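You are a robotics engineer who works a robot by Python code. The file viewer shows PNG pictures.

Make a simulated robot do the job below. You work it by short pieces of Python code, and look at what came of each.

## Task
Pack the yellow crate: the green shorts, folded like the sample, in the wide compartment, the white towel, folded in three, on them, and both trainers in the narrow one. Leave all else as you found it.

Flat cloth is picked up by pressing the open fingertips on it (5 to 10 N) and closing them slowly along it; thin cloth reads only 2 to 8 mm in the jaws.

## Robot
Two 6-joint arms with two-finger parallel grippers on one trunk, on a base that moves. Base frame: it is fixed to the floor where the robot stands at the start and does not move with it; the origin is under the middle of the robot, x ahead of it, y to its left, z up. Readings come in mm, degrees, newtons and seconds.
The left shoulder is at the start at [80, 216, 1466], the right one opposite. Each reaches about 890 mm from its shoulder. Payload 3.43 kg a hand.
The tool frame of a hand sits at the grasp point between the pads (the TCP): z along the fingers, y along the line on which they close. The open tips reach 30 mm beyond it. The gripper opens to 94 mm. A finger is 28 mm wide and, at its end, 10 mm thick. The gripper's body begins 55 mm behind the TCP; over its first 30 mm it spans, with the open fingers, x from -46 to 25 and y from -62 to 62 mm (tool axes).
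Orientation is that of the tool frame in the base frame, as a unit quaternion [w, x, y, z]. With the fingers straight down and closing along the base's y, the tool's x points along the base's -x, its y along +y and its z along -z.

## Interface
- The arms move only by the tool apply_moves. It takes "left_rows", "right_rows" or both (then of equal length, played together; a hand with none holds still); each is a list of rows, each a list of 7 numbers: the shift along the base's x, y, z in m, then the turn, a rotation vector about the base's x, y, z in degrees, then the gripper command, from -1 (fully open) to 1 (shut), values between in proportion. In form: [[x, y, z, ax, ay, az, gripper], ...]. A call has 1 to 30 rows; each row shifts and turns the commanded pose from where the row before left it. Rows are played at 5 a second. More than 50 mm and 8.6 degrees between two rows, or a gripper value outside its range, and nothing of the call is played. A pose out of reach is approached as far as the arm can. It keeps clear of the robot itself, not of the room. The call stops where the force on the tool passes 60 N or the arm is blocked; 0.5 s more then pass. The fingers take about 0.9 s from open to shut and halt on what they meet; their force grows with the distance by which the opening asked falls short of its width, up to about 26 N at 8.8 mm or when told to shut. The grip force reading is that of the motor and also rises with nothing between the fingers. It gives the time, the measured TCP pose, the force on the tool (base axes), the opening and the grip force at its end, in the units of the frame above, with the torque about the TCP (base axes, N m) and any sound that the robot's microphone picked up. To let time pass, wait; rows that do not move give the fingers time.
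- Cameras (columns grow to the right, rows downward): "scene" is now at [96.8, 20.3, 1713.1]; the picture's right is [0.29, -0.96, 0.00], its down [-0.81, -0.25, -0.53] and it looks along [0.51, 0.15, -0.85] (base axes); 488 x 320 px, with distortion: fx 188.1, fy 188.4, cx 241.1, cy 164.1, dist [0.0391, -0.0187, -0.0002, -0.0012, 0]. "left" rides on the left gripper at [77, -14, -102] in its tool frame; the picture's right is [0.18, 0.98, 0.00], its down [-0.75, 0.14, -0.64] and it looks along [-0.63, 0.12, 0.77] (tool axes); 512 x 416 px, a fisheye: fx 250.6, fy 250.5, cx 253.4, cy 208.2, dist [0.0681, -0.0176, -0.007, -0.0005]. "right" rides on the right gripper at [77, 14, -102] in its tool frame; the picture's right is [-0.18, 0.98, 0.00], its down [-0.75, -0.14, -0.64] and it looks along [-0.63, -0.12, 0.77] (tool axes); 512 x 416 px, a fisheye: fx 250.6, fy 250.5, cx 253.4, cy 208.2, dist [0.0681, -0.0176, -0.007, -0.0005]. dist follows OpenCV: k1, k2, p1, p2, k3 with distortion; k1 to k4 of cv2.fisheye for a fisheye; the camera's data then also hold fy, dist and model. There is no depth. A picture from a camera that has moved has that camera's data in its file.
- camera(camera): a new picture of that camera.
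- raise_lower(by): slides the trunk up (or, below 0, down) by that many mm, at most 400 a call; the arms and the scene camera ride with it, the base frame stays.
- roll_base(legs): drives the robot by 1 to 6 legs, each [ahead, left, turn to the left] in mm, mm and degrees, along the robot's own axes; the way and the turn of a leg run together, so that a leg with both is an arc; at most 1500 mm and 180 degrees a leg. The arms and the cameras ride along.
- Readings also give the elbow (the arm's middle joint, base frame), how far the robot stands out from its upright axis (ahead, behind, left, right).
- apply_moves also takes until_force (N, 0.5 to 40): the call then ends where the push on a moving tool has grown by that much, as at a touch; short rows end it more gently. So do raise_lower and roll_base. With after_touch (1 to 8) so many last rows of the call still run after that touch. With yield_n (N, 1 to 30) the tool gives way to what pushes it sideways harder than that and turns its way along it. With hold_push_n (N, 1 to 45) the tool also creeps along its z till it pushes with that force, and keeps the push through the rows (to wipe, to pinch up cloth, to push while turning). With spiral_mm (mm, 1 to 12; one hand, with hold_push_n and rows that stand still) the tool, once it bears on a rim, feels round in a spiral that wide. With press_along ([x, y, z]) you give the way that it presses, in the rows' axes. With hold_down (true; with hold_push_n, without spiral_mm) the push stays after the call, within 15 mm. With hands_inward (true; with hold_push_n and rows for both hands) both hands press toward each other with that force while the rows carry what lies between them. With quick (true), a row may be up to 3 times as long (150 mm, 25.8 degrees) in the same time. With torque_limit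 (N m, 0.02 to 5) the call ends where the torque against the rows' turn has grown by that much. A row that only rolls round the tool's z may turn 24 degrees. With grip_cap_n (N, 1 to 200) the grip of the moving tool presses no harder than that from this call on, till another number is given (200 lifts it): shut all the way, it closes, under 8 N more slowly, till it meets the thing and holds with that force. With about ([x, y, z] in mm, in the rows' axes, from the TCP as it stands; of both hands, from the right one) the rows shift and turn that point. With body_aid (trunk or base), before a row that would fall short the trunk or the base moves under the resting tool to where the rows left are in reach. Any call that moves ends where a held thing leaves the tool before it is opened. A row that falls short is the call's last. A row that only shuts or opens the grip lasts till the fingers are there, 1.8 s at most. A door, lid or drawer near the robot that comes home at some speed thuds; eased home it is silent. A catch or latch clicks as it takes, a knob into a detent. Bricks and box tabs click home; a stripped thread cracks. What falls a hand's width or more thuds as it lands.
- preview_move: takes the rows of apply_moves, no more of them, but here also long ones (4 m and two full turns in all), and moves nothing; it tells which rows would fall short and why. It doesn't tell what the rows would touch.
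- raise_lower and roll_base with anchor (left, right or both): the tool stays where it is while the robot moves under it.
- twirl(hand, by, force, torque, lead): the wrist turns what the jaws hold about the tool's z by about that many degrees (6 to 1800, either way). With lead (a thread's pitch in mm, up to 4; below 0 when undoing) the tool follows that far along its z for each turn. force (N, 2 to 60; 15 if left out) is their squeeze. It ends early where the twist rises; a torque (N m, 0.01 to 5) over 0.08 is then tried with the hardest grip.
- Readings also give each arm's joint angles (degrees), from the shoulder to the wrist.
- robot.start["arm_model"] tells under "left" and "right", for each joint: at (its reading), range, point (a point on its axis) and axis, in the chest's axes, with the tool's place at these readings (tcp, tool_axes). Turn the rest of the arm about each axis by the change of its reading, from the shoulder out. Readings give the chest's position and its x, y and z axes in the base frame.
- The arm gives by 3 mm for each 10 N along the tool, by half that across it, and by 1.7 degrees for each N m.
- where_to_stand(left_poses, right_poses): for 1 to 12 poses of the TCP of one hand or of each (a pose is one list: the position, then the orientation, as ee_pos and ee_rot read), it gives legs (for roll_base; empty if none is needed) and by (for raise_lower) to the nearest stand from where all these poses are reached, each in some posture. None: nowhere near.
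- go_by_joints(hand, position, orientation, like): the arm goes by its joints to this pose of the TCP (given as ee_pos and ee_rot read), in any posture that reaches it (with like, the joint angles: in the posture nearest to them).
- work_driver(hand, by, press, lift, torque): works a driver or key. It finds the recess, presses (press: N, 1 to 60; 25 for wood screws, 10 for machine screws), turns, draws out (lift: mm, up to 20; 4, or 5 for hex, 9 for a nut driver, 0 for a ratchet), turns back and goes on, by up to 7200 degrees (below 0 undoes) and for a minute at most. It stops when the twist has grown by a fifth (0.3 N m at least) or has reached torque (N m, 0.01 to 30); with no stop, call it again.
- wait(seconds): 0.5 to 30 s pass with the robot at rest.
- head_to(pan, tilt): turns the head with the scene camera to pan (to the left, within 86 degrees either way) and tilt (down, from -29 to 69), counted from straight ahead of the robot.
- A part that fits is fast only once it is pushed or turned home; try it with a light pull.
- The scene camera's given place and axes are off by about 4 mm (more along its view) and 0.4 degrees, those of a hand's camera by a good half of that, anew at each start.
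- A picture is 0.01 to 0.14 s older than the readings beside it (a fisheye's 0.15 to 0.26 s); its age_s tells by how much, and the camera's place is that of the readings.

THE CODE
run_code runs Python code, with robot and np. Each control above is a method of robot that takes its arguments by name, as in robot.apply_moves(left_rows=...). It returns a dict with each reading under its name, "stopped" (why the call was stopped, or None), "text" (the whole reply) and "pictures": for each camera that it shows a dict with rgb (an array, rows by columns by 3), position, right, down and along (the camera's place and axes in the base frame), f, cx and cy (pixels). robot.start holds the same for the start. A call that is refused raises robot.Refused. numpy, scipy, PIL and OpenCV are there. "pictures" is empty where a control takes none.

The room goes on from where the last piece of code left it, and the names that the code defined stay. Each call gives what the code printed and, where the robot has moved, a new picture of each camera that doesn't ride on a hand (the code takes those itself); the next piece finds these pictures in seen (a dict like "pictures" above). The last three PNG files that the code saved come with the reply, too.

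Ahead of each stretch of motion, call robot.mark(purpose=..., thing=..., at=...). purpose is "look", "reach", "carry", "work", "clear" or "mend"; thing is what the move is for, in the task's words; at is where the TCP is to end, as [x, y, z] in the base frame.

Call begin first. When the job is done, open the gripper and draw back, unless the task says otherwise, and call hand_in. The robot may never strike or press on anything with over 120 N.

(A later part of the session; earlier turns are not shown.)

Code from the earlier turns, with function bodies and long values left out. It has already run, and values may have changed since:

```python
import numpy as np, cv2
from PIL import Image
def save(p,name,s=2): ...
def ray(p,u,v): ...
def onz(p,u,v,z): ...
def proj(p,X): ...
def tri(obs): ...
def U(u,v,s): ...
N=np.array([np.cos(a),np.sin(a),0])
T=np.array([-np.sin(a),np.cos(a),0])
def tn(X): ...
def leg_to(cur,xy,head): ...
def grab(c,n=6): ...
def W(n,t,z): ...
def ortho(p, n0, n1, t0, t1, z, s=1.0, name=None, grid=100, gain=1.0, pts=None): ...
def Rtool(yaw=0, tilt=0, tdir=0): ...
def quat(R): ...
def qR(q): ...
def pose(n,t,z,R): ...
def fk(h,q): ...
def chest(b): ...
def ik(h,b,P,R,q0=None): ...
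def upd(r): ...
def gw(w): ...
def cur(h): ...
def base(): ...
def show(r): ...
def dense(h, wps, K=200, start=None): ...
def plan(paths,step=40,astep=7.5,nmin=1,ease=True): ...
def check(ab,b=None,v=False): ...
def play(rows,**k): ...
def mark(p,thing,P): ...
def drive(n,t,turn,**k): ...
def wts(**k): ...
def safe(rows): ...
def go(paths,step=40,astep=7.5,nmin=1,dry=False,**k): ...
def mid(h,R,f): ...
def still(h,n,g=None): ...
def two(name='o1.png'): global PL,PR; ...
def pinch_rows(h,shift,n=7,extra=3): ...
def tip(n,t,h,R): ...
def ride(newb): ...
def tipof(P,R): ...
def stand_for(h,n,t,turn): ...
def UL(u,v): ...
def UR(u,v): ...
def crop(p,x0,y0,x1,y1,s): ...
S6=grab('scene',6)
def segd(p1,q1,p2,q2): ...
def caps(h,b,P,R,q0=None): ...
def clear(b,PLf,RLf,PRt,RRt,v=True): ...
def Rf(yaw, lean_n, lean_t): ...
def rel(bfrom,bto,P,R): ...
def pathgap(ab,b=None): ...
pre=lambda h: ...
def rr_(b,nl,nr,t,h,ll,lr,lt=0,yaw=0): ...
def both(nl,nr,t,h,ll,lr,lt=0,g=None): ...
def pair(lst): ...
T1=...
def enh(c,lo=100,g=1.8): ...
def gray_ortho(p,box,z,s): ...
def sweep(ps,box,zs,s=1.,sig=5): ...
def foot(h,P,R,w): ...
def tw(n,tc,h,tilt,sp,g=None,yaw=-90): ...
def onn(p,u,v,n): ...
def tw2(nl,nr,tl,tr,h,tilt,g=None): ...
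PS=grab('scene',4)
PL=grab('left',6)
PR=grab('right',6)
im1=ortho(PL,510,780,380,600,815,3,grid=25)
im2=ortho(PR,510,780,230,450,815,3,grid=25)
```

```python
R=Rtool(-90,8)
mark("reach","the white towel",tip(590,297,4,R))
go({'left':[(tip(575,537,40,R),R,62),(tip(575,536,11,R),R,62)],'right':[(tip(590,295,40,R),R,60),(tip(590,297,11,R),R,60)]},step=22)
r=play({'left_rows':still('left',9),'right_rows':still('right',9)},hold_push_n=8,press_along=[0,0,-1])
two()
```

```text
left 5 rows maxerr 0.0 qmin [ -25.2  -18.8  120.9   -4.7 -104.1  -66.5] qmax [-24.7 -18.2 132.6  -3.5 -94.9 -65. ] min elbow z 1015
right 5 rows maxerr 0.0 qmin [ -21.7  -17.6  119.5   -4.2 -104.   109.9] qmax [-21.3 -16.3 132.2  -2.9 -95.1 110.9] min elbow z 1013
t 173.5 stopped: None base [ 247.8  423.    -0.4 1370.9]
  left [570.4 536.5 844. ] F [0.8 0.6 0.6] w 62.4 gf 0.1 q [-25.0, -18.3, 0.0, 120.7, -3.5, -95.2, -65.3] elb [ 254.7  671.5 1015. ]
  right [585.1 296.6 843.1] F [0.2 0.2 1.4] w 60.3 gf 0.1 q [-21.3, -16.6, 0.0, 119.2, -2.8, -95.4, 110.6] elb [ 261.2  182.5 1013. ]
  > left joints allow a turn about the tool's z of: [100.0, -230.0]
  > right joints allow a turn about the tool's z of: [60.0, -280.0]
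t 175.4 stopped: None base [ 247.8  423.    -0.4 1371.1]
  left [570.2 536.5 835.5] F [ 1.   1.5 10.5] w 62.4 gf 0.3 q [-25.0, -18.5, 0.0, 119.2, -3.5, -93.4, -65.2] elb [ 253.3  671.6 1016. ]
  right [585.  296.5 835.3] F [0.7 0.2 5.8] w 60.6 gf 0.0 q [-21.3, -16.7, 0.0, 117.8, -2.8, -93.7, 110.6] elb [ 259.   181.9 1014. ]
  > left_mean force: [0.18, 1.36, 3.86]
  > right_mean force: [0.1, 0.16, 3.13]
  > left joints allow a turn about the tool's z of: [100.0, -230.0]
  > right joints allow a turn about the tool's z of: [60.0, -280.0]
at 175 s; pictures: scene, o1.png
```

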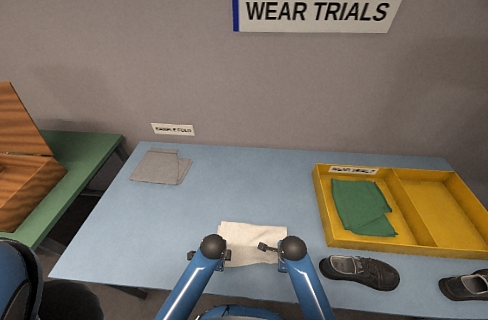

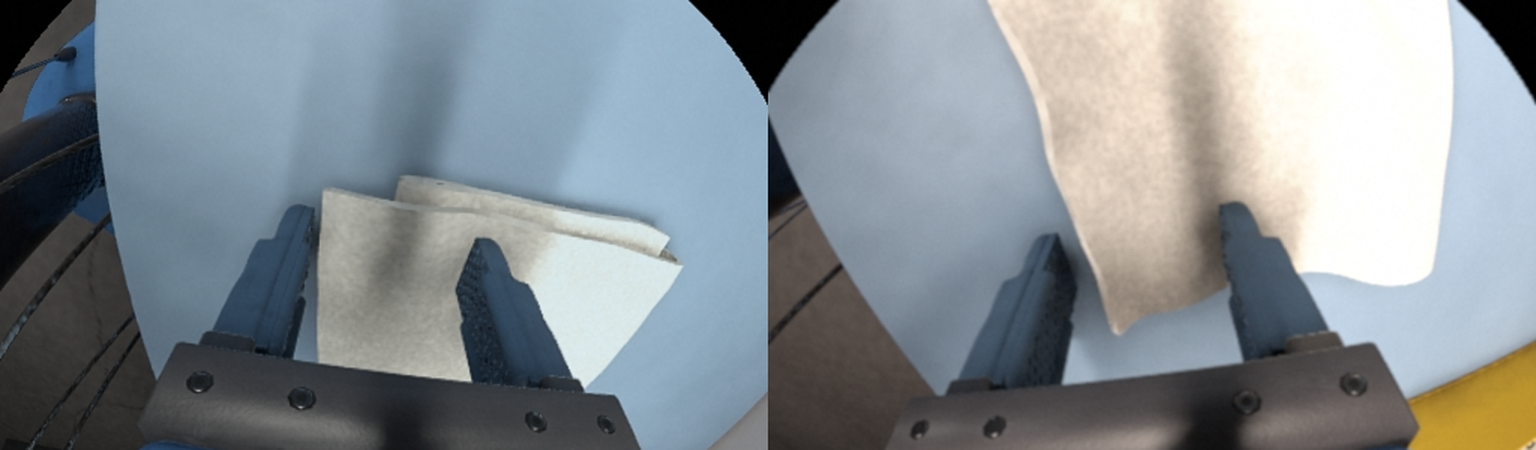

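```python
mark("carry","the white towel",tip(612,297,4,R))
r=play({h+'_rows':pinch_rows(h,N*22,10,4) for h in ('left','right')},hold_push_n=7,press_along=[0,0,-1])
two('o2.png')
l=tipof(*cur('left'));rt=tipof(*cur('right')); print(l,rt)
R=Rtool(-90,10)
go({'left':[(tip(l[0]+12,l[1],40,R),R),(tip(l[0]+45,l[1],95,R),R)],'right':[(tip(rt[0]+12,rt[1],40,R),R),(tip(rt[0]+45,rt[1],95,R),R)]},step=22)
two()
```

```text
t 178.4 stopped: None base [ 247.8  423.    -0.4 1370.9]
  left [591.1 536.2 838.1] F [-1.4 -1.2  6.6] w 9.0 gf 22.8 q [-23.2, -15.4, 0.0, 117.3, -3.4, -94.2, -67.1] elb [ 269.6  661.9 1012. ]
  right [606.4 297.9 837.8] F [-1.9 -0.7  7.2] w 12.0 gf 23.7 q [-20.1, -13.3, 0.0, 115.5, -3.0, -94.8, 109.7] elb [ 279.5  190.3 1010. ]
  > left_mean force: [0.6, -2.02, 7.26]
  > right_mean force: [-1.51, -1.54, 7.49]
  > left joints allow a turn about the tool's z of: [100.0, -240.0]
  > right joints allow a turn about the tool's z of: [60.0, -280.0]
[595.5 536.2   5.4] [610.6 297.8   5.1]
left 6 rows maxerr 0.0 qmin [ -23.2  -15.7  119.4   -3.9 -109.8  -70.9] qmax [-20.2  -6.8 126.   -3.6 -95.5 -67. ] min elbow z 1007
right 6 rows maxerr 0.0 qmin [ -20.3  -13.5  117.5   -3.3 -109.6  106.2] qmax [-17.9  -4.7 123.8  -3.1 -96.  109.5] min elbow z 1007
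t 180.1 stopped: None base [ 247.8  423.    -0.4 1370.9]
  left [636.9 536.8 924.8] F [ 1.1  0.3 -0.4] w 8.7 gf 23.1 q [-19.9, -6.0, 0.0, 124.8, -3.6, -109.8, -71.3] elb [ 324.5  637.9 1007. ]
  right [651.2 297.4 925.9] F [1.2 0.3 0.5] w 11.1 gf 21.8 q [-17.4, -4.2, 0.0, 123.1, -3.0, -109.6, 106.1] elb [ 334.1  209.6 1007. ]
  > left joints allow a turn about the tool's z of: [100.0, -240.0]
  > right joints allow a turn about the tool's z of: [60.0, -270.0]
at 180 s; pictures: scene, o2.png, o1.png
```

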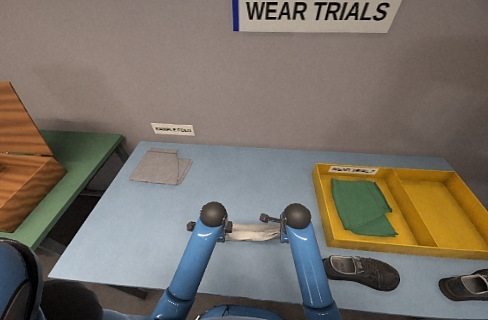

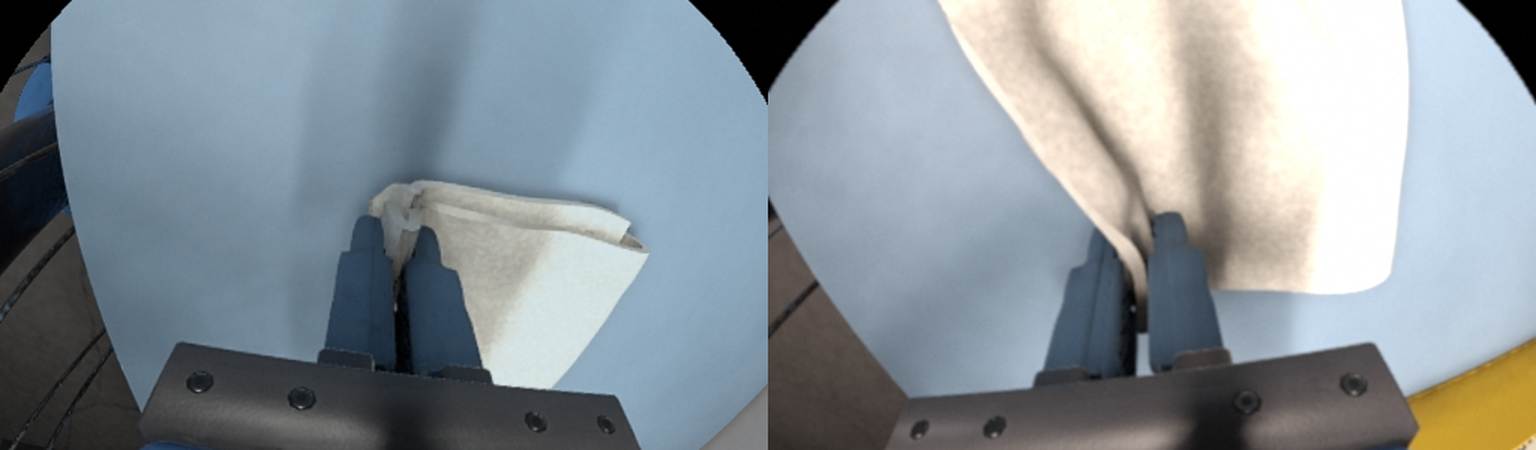

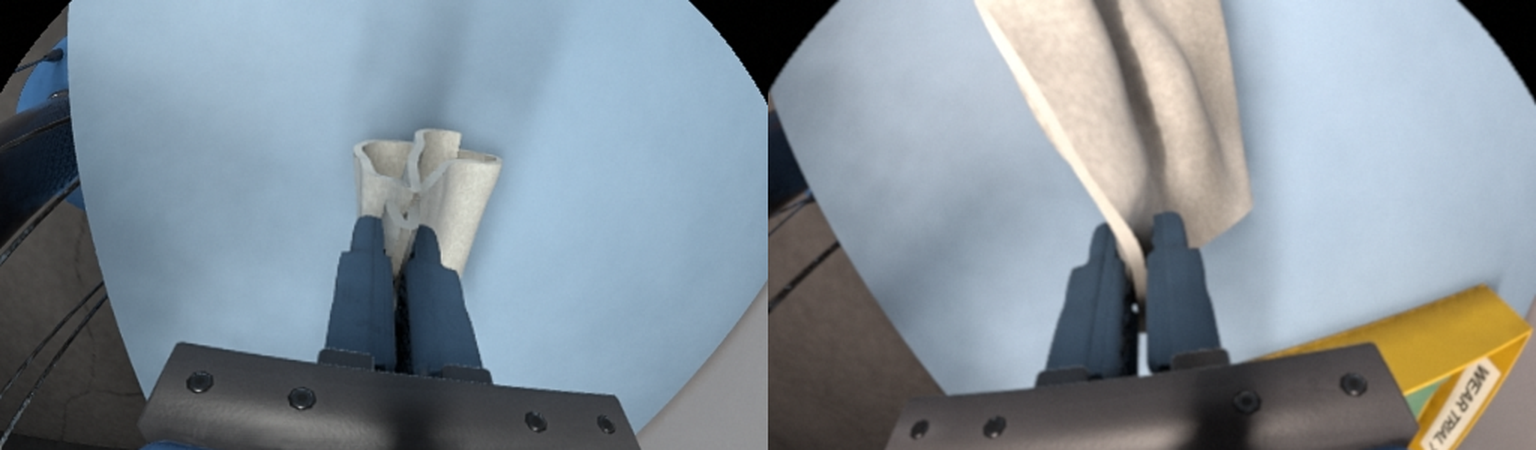

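```python
PL=grab('left',6);PR=grab('right',6);PS=grab('scene',8)
Image.fromarray(np.hstack([enh(crop(PL,220,70,350,200,6),90,1.7),enh(crop(PS,195,195,325,260,6).repeat(2,0),70,1.4)])).save('a.png')
print(tn(PL['position']),[tn(onz(PL,*UL(356,147),z)) for z in (806,850,880)],[tn(onz(PL,*UL(502,157),z)) for z in (806,830)])
o,d=ray(PL,*UL(356,147)); print(tn(o+d*(572-o@T)/(d@T)))
for u,v in ((502,157),(460,132),(418,132),(412,190),(388,205)):
    o,d=ray(PL,*UL(u,v)); print((u,v),tn(o+d*(566-o@T)/(d@T)))
```

```text
[ 605.5  613.3 1023.8] [array([639.1, 553. , 806. ]), array([632.3, 565.1, 850. ]), array([627.7, 573.5, 880. ])] [array([732.8, 562.2, 806. ]), array([718.8, 567.8, 830. ])]
[628.5 572.  874.7]
(502, 157) [723.3 566.  822.3]
(460, 132) [713.7 566.  773.3]
(418, 132) [675.8 566.  799.6]
(412, 190) [647.1 566.  900.1]
(388, 205) [635.2 566.  916. ]
at 180 s; pictures: a.png
```

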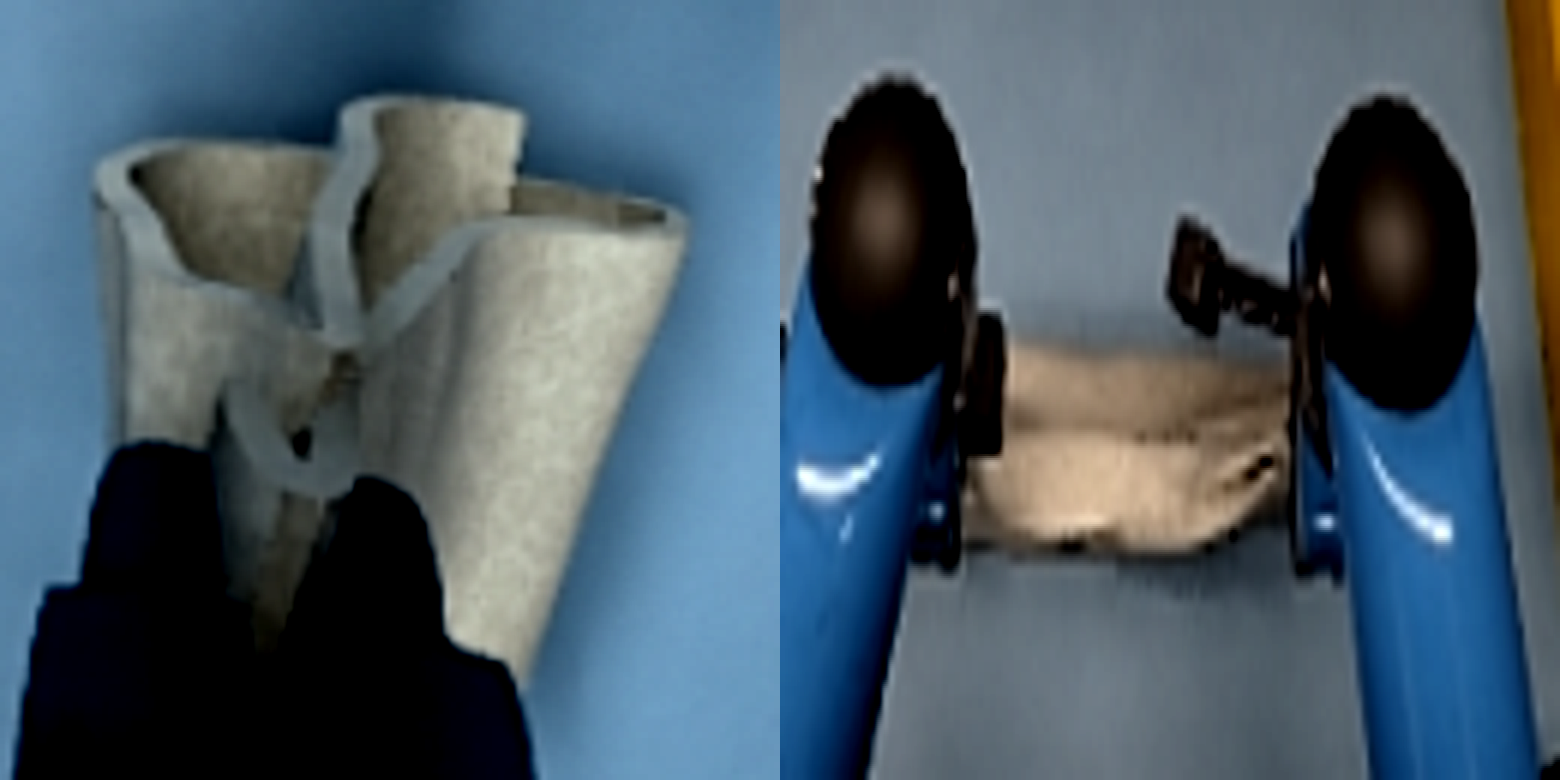

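```python
B4=(305,121,-28,base()[3])
def tt(nc,t,h,ll,lr,lt=0,g=None):
    Rl=Rf(-180,ll,lt);Rr=Rf(-180,lr,lt); return (tip(nc+118.5,t,h,Rl),Rl,g),(tip(nc-118.5,t-15,h,Rr),Rr,g)
for args in ((868,-165,255,28,32),(868,-170,175,20,24),(868,-43,38,8,12,-12)):
    l,rt=tt(*args); clear(B4,l[0],l[1],rt[0],rt[1])
l,rt=tt(868,-165,255,28,32)
Le=rel(B4,base(),l[0],l[1]); Re=rel(B4,base(),rt[0],rt[1])
def rigid_path(Le,Re,fr,hs,ease=None):
    l0=tipof(*cur('left'));r0=tipof(*cur('right'));l1=tipof(*Le);r1=tipof(*Re)
    c0=(l0+r0)/2;c1=(l1+r1)/2;d0=(l0-r0)[:2];d1=(l1-r1)[:2]
    a0=np.arctan2(d0[1],d0[0]);a1=np.arctan2(d1[1],d1[0]);out={'left':[],'right':[]}
    for (fp,fa,fo),h in zip(fr,hs):
        c=c0+(c1-c0)*fp; an=a0+(a1-a0)*fa; L=np.linalg.norm(d0)+(np.linalg.norm(d1)-np.linalg.norm(d0))*fa; d=np.array([np.cos(an),np.sin(an)])*L/2
        for hand,s,E in (('left',1,Le),('right',-1,Re)):
            R=mid(hand,E[1],fo); out[hand].append((tip(c[0]+s*d[0],c[1]+s*d[1],h,R),R))
    return out
paths=rigid_path(Le,Re,[(.22,.05,.25),(.5,.35,.55),(.78,.7,.8),(1,1,1)],[150,190,225,255])
rows,ab=plan(paths,step=32); print(pathgap(ab)); check(ab); print(safe(rows))
print([round(float(np.linalg.norm(tipof(ab['left'][0][i],ab['left'][1][i].as_matrix())-tipof(ab['right'][0][i],ab['right'][1][i].as_matrix())))) for i in range(len(rows['left_rows']))])
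```

```text
gap [60.  1.  4.] L [ -20.   48.   69.  -20.  -97. -138.] 0 [ 674.   57. 1155.] R [ -16.   15.  126.    7. -110.  172.] 1 [ 403. -134. 1032.]
   gap [75.  1.  4.] L [ -18.   50.   53.  -14.  -89. -136.] 0 [ 685.   58. 1164.] R [ -16.   13.  116.    5. -105.  171.] 0 [ 387. -130. 1025.]
   gap [83.  1.  1.] L [  -1.   33.   60.    6.  -80. -150.] 0 [ 676.  162. 1087.] R [-36.  13.  92.  -8. -94. 172.] 45 [ 388.  -90. 1026.]
[100, 103, 105, 108, 110, 113, 112, 110, 103, 96, 88, 78, 66, 60]
left 14 rows maxerr 10.5 qmin [ -20.    -4.1   69.   -20.5 -115.  -138.4] qmax [-18.5  47.8 125.4  -4.8 -96.7 -74.9] min elbow z 1007
right 14 rows maxerr 1.3 qmin [ -16.4   -2.5  123.8   -1.9 -115.   108.4] qmax [ -10.2   15.4  127.7    9.2 -110.   172. ] min elbow z 1007
PREVIEW: left hand would fall short: row 3, 4 (row 3: joint 5 at its end (1 is at the shoulder); short by 30.0 mm and 6.0 degrees; another posture of the arm reaches the last pose; with body_aid the robot looks for a place from which the rows are in reach)
False
[241, 241, 240, 239, 238, 238, 239, 239, 239, 238, 238, 238, 237, 237]
at 180 s; pictures: scene
```

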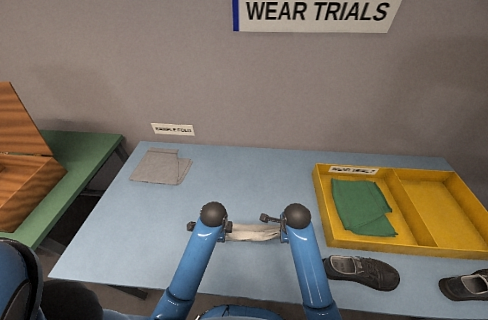

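```python
B4=(303,-290,28,base()[3])
def tt(nc,t,h,lnear,lfar,lt=0,g=None):
    Rl=Rf(0,lnear,lt);Rr=Rf(0,lfar,lt); return (tip(nc-118.5,t,h,Rl),Rl,g),(tip(nc+118.5,t+15,h,Rr),Rr,g)
for args in ((868,-30,255,35,30),(868,-20,175,25,20),(868,-147,38,12,8,12)):
    l,rt=tt(*args); clear(B4,l[0],l[1],rt[0],rt[1])
l,rt=tt(868,-30,255,35,30)
Le=rel(B4,base(),l[0],l[1]); Re=rel(B4,base(),rt[0],rt[1]); print(tipof(*Le),tipof(*Re))
paths=rigid_path(Le,Re,[(.25,.08,.36),(.52,.38,.62),(.78,.7,.83),(1,1,1)],[140,182,222,255])
rows,ab=plan(paths,step=32); print(pathgap(ab)); check(ab); print(safe(rows))
print([round(float(np.linalg.norm(tipof(ab['left'][0][i],ab['left'][1][i].as_matrix())-tipof(ab['right'][0][i],ab['right'][1][i].as_matrix())))) for i in range(len(rows['left_rows']))])
print('right leg foot',tn(onz(T1[2],*U(1400,950,3),0)),tn(onz(S6,*U(1278,900,3),0)))
```

```text
gap [28.  3.  1.] L [ -23.   13.  128.    3. -106.   -4.] 0 [ 388.  -51. 1026.] R [-19.  46.  73. -22. -96.  41.] 0 [ 667. -234. 1144.]
   gap [68.  3.  1.] L [ -22.   11.  117.    3. -103.   -5.] 0 [ 380.  -50. 1023.] R [-17.  49.  55. -14. -89.  44.] 0 [ 683. -231. 1161.]
   gap [26.  1.  1.] L [-45.  15.  88. -15. -95.  14.] 0 [ 397. -101. 1031.] R [ -1.  33.  61.   7. -81.  29.] 0 [ 674. -334. 1086.]
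[764.2 439.3 255. ] [979.8 339.8 255. ]
[100, 98, 93, 90, 89, 88, 90, 92, 93, 91, 75, 57, 37, 28]
left 14 rows maxerr 0.0 qmin [ -22.6   -5.4  125.5   -2.1 -110.4  -68.6] qmax [ -13.2   12.8  131.1    8.1 -106.4   -3.5] min elbow z 1007
right 14 rows maxerr 0.0 qmin [ -19.3   -2.9   72.7  -21.7 -114.    40.7] qmax [-18.   45.6 123.1  -4.6 -96.4 102.4] min elbow z 1007
True
[241, 241, 240, 240, 239, 238, 239, 239, 239, 238, 238, 238, 237, 237]
right leg foot [ 502.8 -659.1   -0. ] [ 497.7 -668.5   -0. ]
at 180 s; pictures: scene
```

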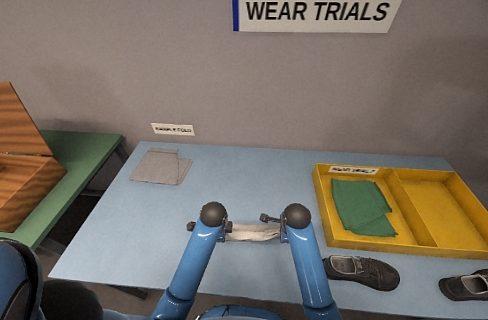

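```python
mark("carry","the white towel",rt[0])
play(rows); drive(*B4[:3])
two()
PS=grab('scene',3); save(PS,'scene.png',3)
print(tipof(*cur('left')),tipof(*cur('right')))
```

```text
t 183.5 stopped: None base [ 247.8  423.    -0.4 1370.9]
  left [ 749.7  447.  1082.8] F [ 3.1 -0.4 -0.3] w 8.7 gf 21.7 q [-22.6, 13.4, 0.0, 127.8, 3.3, -106.3, -3.4] elb [ 435.9  591.2 1027. ]
  right [ 967.   346.6 1082.8] F [-2.3  1.4  1.8] w 10.2 gf 19.2 q [-19.0, 45.8, 0.0, 72.1, -21.4, -96.0, 40.4] elb [ 594.7  299.2 1145. ]
  > left joints allow a turn about the tool's z of: [160.0, -170.0]
  > right joints allow a turn about the tool's z of: [130.0, -210.0]
t 188.4 stopped: None base [ 300.  -293.1   28.2 1370.9]
  left [ 733.5  -28.8 1082.1] F [ 1.5  2.2 -2.1] w 8.4 gf 21.5 q [-22.7, 13.2, 0.0, 127.9, 3.2, -106.3, -3.3] elb [ 388.9  -51.9 1027. ]
  right [ 972.7  -13.9 1083.2] F [-1.3  0.5  1.8] w 7.5 gf 22.3 q [-19.0, 45.9, 0.0, 72.1, -21.4, -96.2, 40.6] elb [ 668.1 -233.9 1145. ]
[750.7 -28.9 254.5] [987.6 -13.9 254.2]
at 189 s; pictures: scene, o1.png, scene.png
```

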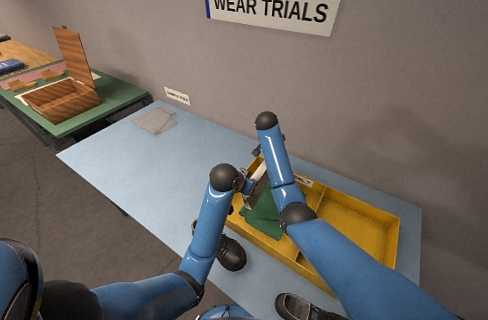

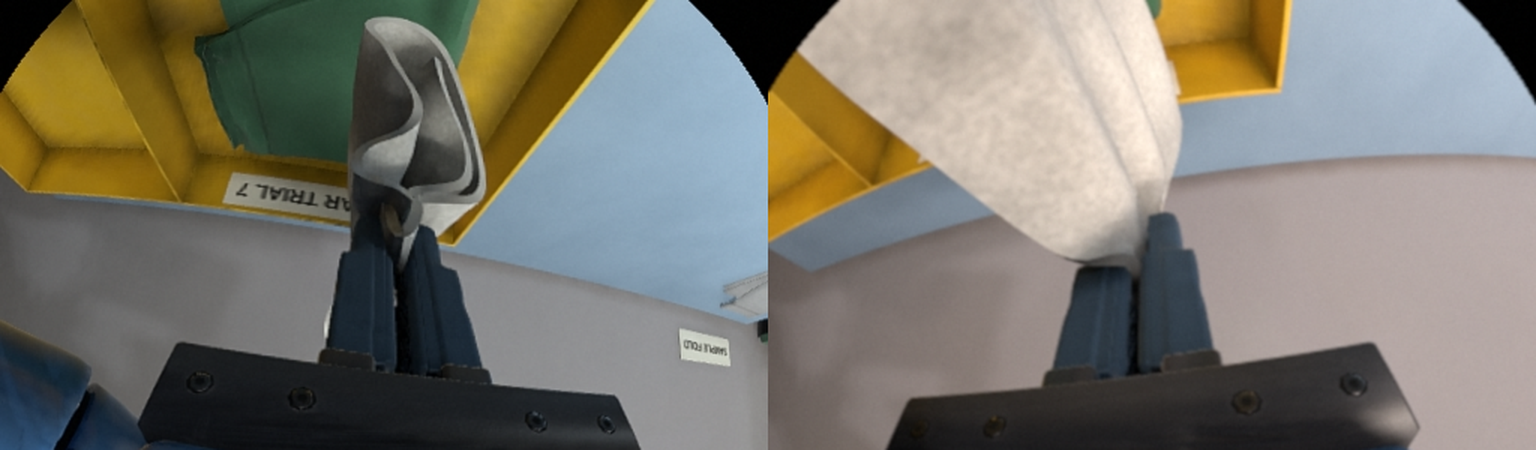

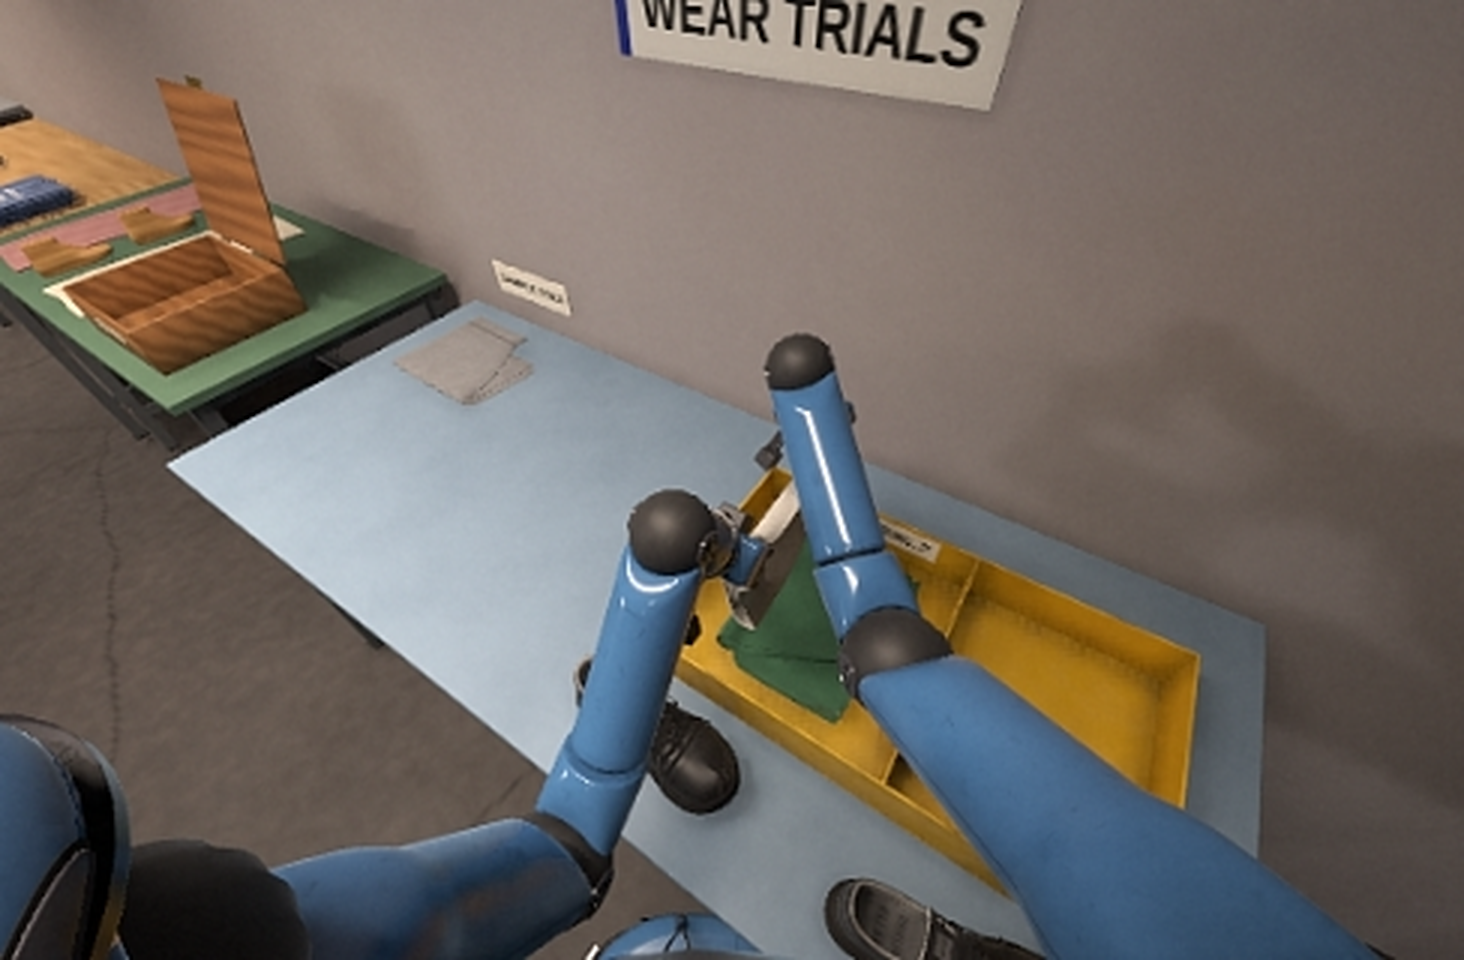

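```python
mark("carry","the white towel",tt(868,-147,40,10,6,10)[1][0])
go(pair([tt(868,-18,195,24,18),tt(868,-32,150,18,12,3),tt(868,-85,100,13,8,7)]),step=20,astep=6)
two('o2.png')
go(pair([tt(868,-125,62,10,6,10),tt(868,-150,38,9,5,12)]),step=16,astep=6)
two()
PS=grab('scene',3); save(PS,'scene.png',3)
```

```text
left 10 rows maxerr 0.0 qmin [ -34.5   13.6  100.3   -8.4 -107.6   -5.6] qmax [ -21.1   14.6  125.5    3.8 -102.6    2.8] min elbow z 1028
right 10 rows maxerr 0.0 qmin [-18.8  42.9  47.6 -19.9 -95.   36.3] qmax [ -7.6  52.1  67.3   1.  -86.2  43.2] min elbow z 1131
t 191.2 stopped: None base [ 300.  -293.3   28.2 1370.9]
  left [743.4 -89.9 932.1] F [0.4 0.6 0.3] w 8.4 gf 21.6 q [-34.8, 14.4, 0.0, 100.8, -8.2, -102.8, 3.2] elb [ 395.5  -78.  1029. ]
  right [982.5 -75.2 932.3] F [0.2 0.1 1.4] w 7.5 gf 22.1 q [-7.5, 41.9, 0.0, 56.2, 1.0, -87.4, 36.2] elb [ 693.3 -286.1 1126. ]
  > left joints allow a turn about the tool's z of: [170.0, -160.0]
  > right joints allow a turn about the tool's z of: [130.0, -200.0]
left 7 rows maxerr 0.0 qmin [ -44.8   14.9   84.5  -14.1 -102.1    3.8] qmax [-35.5  17.7  99.   -8.8 -96.6  13.4] min elbow z 1030
right 7 rows maxerr 0.0 qmin [ -6.8  35.5  55.2   1.7 -86.3  28. ] qmax [  0.3  41.8  56.4   8.3 -81.7  35.6] min elbow z 1097
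t 193.3 stopped: None base [ 300.  -293.2   28.2 1370.9]
  left [ 744.7 -156.1  870. ] F [1.3 0.9 0.7] w 8.4 gf 21.4 q [-45.2, 17.4, 0.0, 85.0, -14.2, -96.9, 13.9] elb [ 408.3 -105.2 1036. ]
  right [ 984.3 -140.9  870.1] F [0.7 1.2 2.5] w 7.5 gf 21.9 q [0.2, 34.8, 0.0, 57.4, 8.0, -82.2, 28.2] elb [ 684.1 -332.2 1095. ]
  > left joints allow a turn about the tool's z of: [180.0, -150.0]
  > right joints allow a turn about the tool's z of: [140.0, -200.0]
at 193 s; pictures: scene, o2.png, o1.png, scene.png
```

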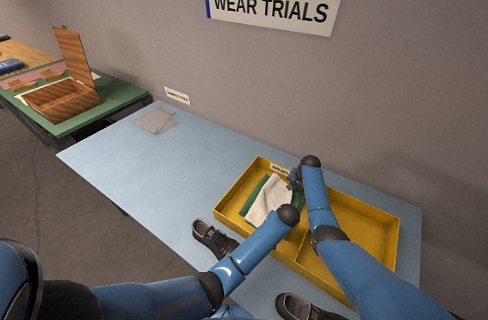

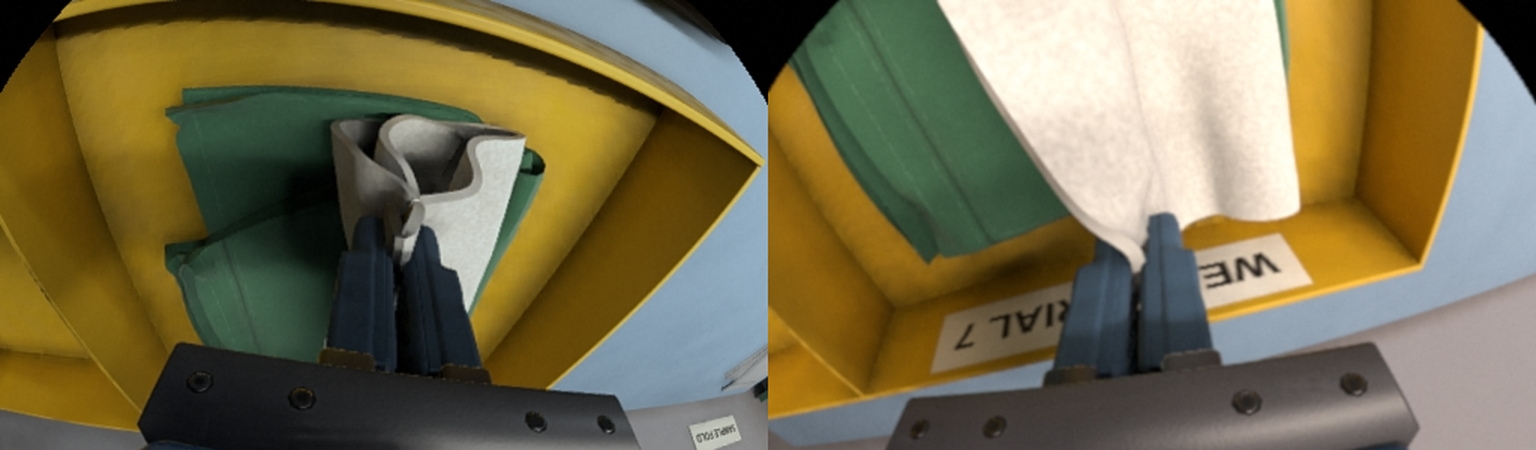

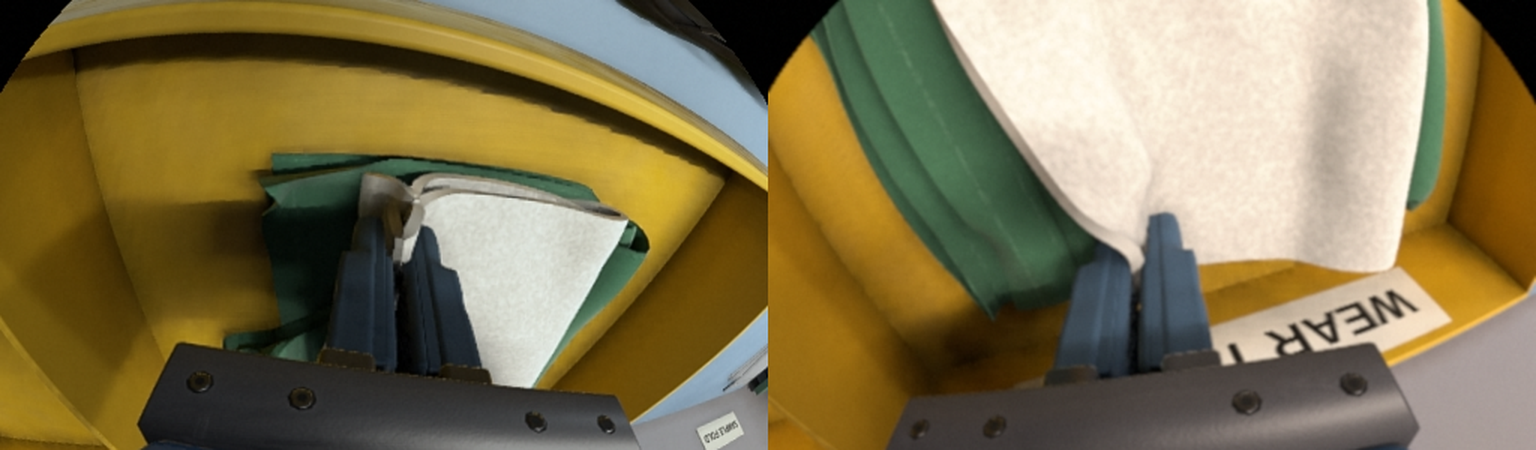

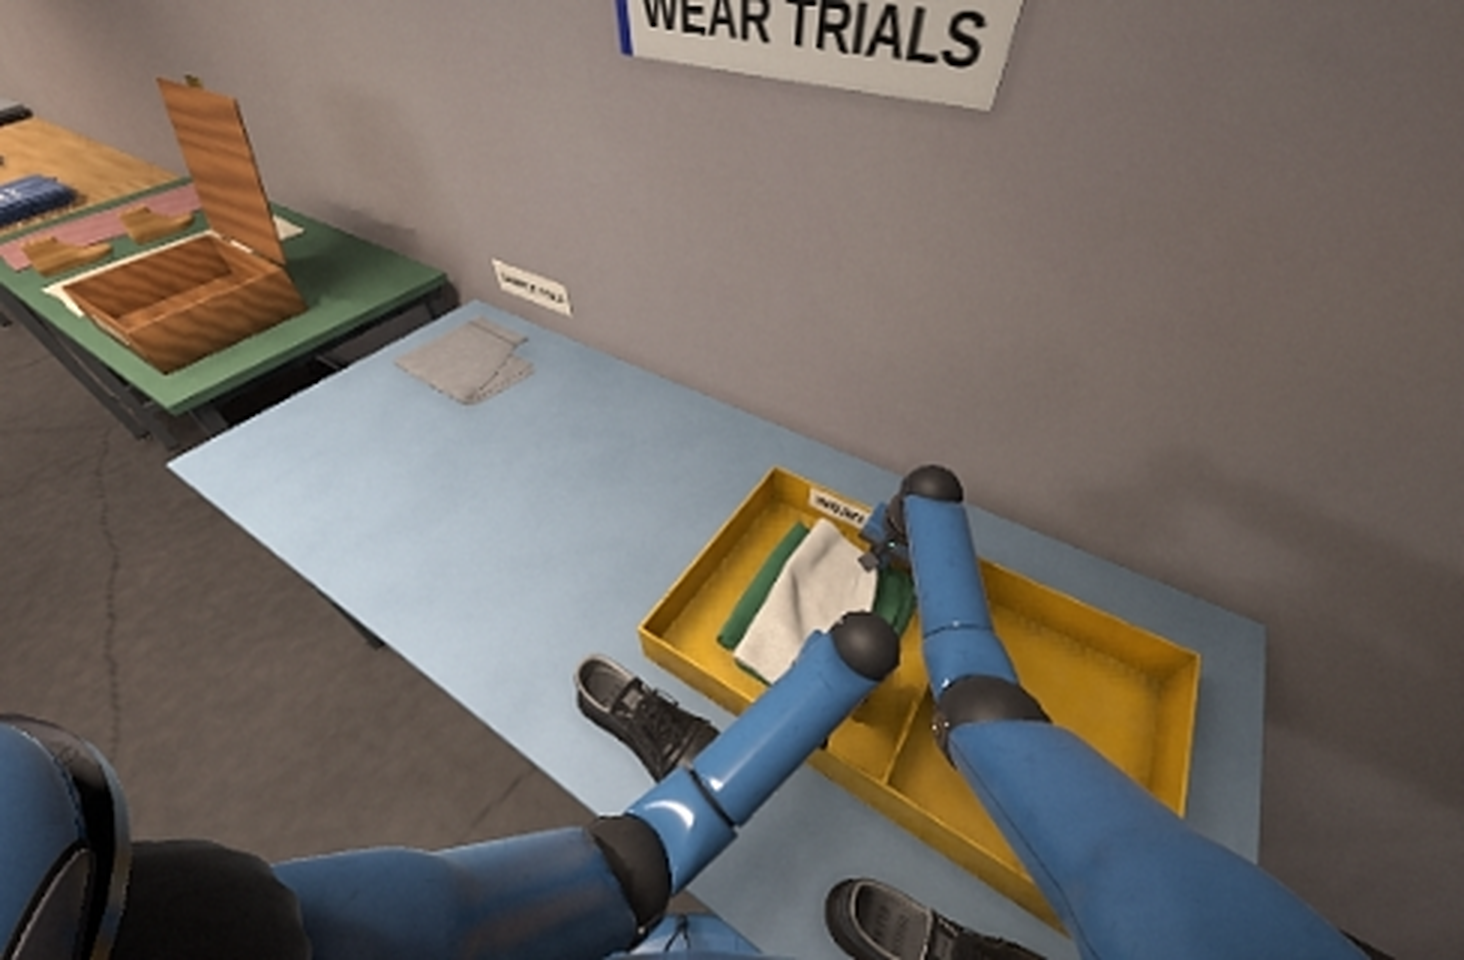

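```python
mark("clear","the white towel",tt(850,-185,140,16,12,0)[1][0])
go(pair([tt(868,-156,35,9,5,10,42)]),nmin=4)
two('o3.png')
go(pair([tt(868,-185,40,9,5,4,42),tt(868,-200,75,11,7,0,46),tt(850,-185,145,18,14,0,50)]),step=22)
two()
PS=grab('scene',4); save(PS,'scene.png',3)
```

```text
left 4 rows maxerr 0.0 qmin [-44.8  17.6  84.4 -13.8 -96.5  13.6] qmax [-44.6  17.7  84.5 -12.1 -95.9  13.7] min elbow z 1037
right 4 rows maxerr 0.0 qmin [  0.1  35.6  55.6   6.5 -82.2  28.1] qmax [  0.2  35.7  56.    7.8 -81.7  28.2] min elbow z 1098
t 194.5 stopped: None base [ 300.  -293.3   28.2 1370.9]
  left [ 744.4 -161.9  867.1] F [0.6 0.9 0.7] w 42.0 gf 0.1 q [-45.2, 17.3, 0.0, 84.8, -12.7, -96.3, 13.8] elb [ 408.3 -105.2 1036. ]
  right [ 984.1 -146.7  867.5] F [0.2 1.5 0.8] w 42.3 gf 0.1 q [0.3, 34.9, 0.0, 57.0, 6.9, -82.7, 28.1] elb [ 684.1 -332.2 1095. ]
  > left joints allow a turn about the tool's z of: [180.0, -150.0]
  > right joints allow a turn about the tool's z of: [140.0, -200.0]
left 8 rows maxerr 0.0 qmin [ -45.8   13.8   84.4  -10.  -106.    14.6] qmax [-45.2  17.9 109.5  -3.5 -95.8  16.3] min elbow z 1028
right 8 rows maxerr 0.0 qmin [  -3.9   30.3   56.9   -7.6 -102.7   27.7] qmax [  0.6  35.2  84.4   4.5 -84.2  29.7] min elbow z 1077
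t 196.9 stopped: None base [ 300.1 -293.2   28.2 1370.9]
  left [ 722.2 -184.8  976.9] F [-0.1  0.6 -1.4] w 50.1 gf 0.0 q [-45.4, 13.6, 0.0, 110.0, -5.1, -106.4, 15.3] elb [ 386.8  -98.6 1028. ]
  right [ 961.2 -170.1  977.7] F [-0.2 -0.3  0.9] w 50.1 gf 0.1 q [-3.9, 30.2, 0.0, 84.9, -7.6, -103.6, 29.5] elb [ 655.9 -330.1 1076. ]
  > left joints allow a turn about the tool's z of: [180.0, -40.0]
  > right joints allow a turn about the tool's z of: [140.0, -200.0]
at 197 s; pictures: scene, o3.png, o1.png, scene.png
```

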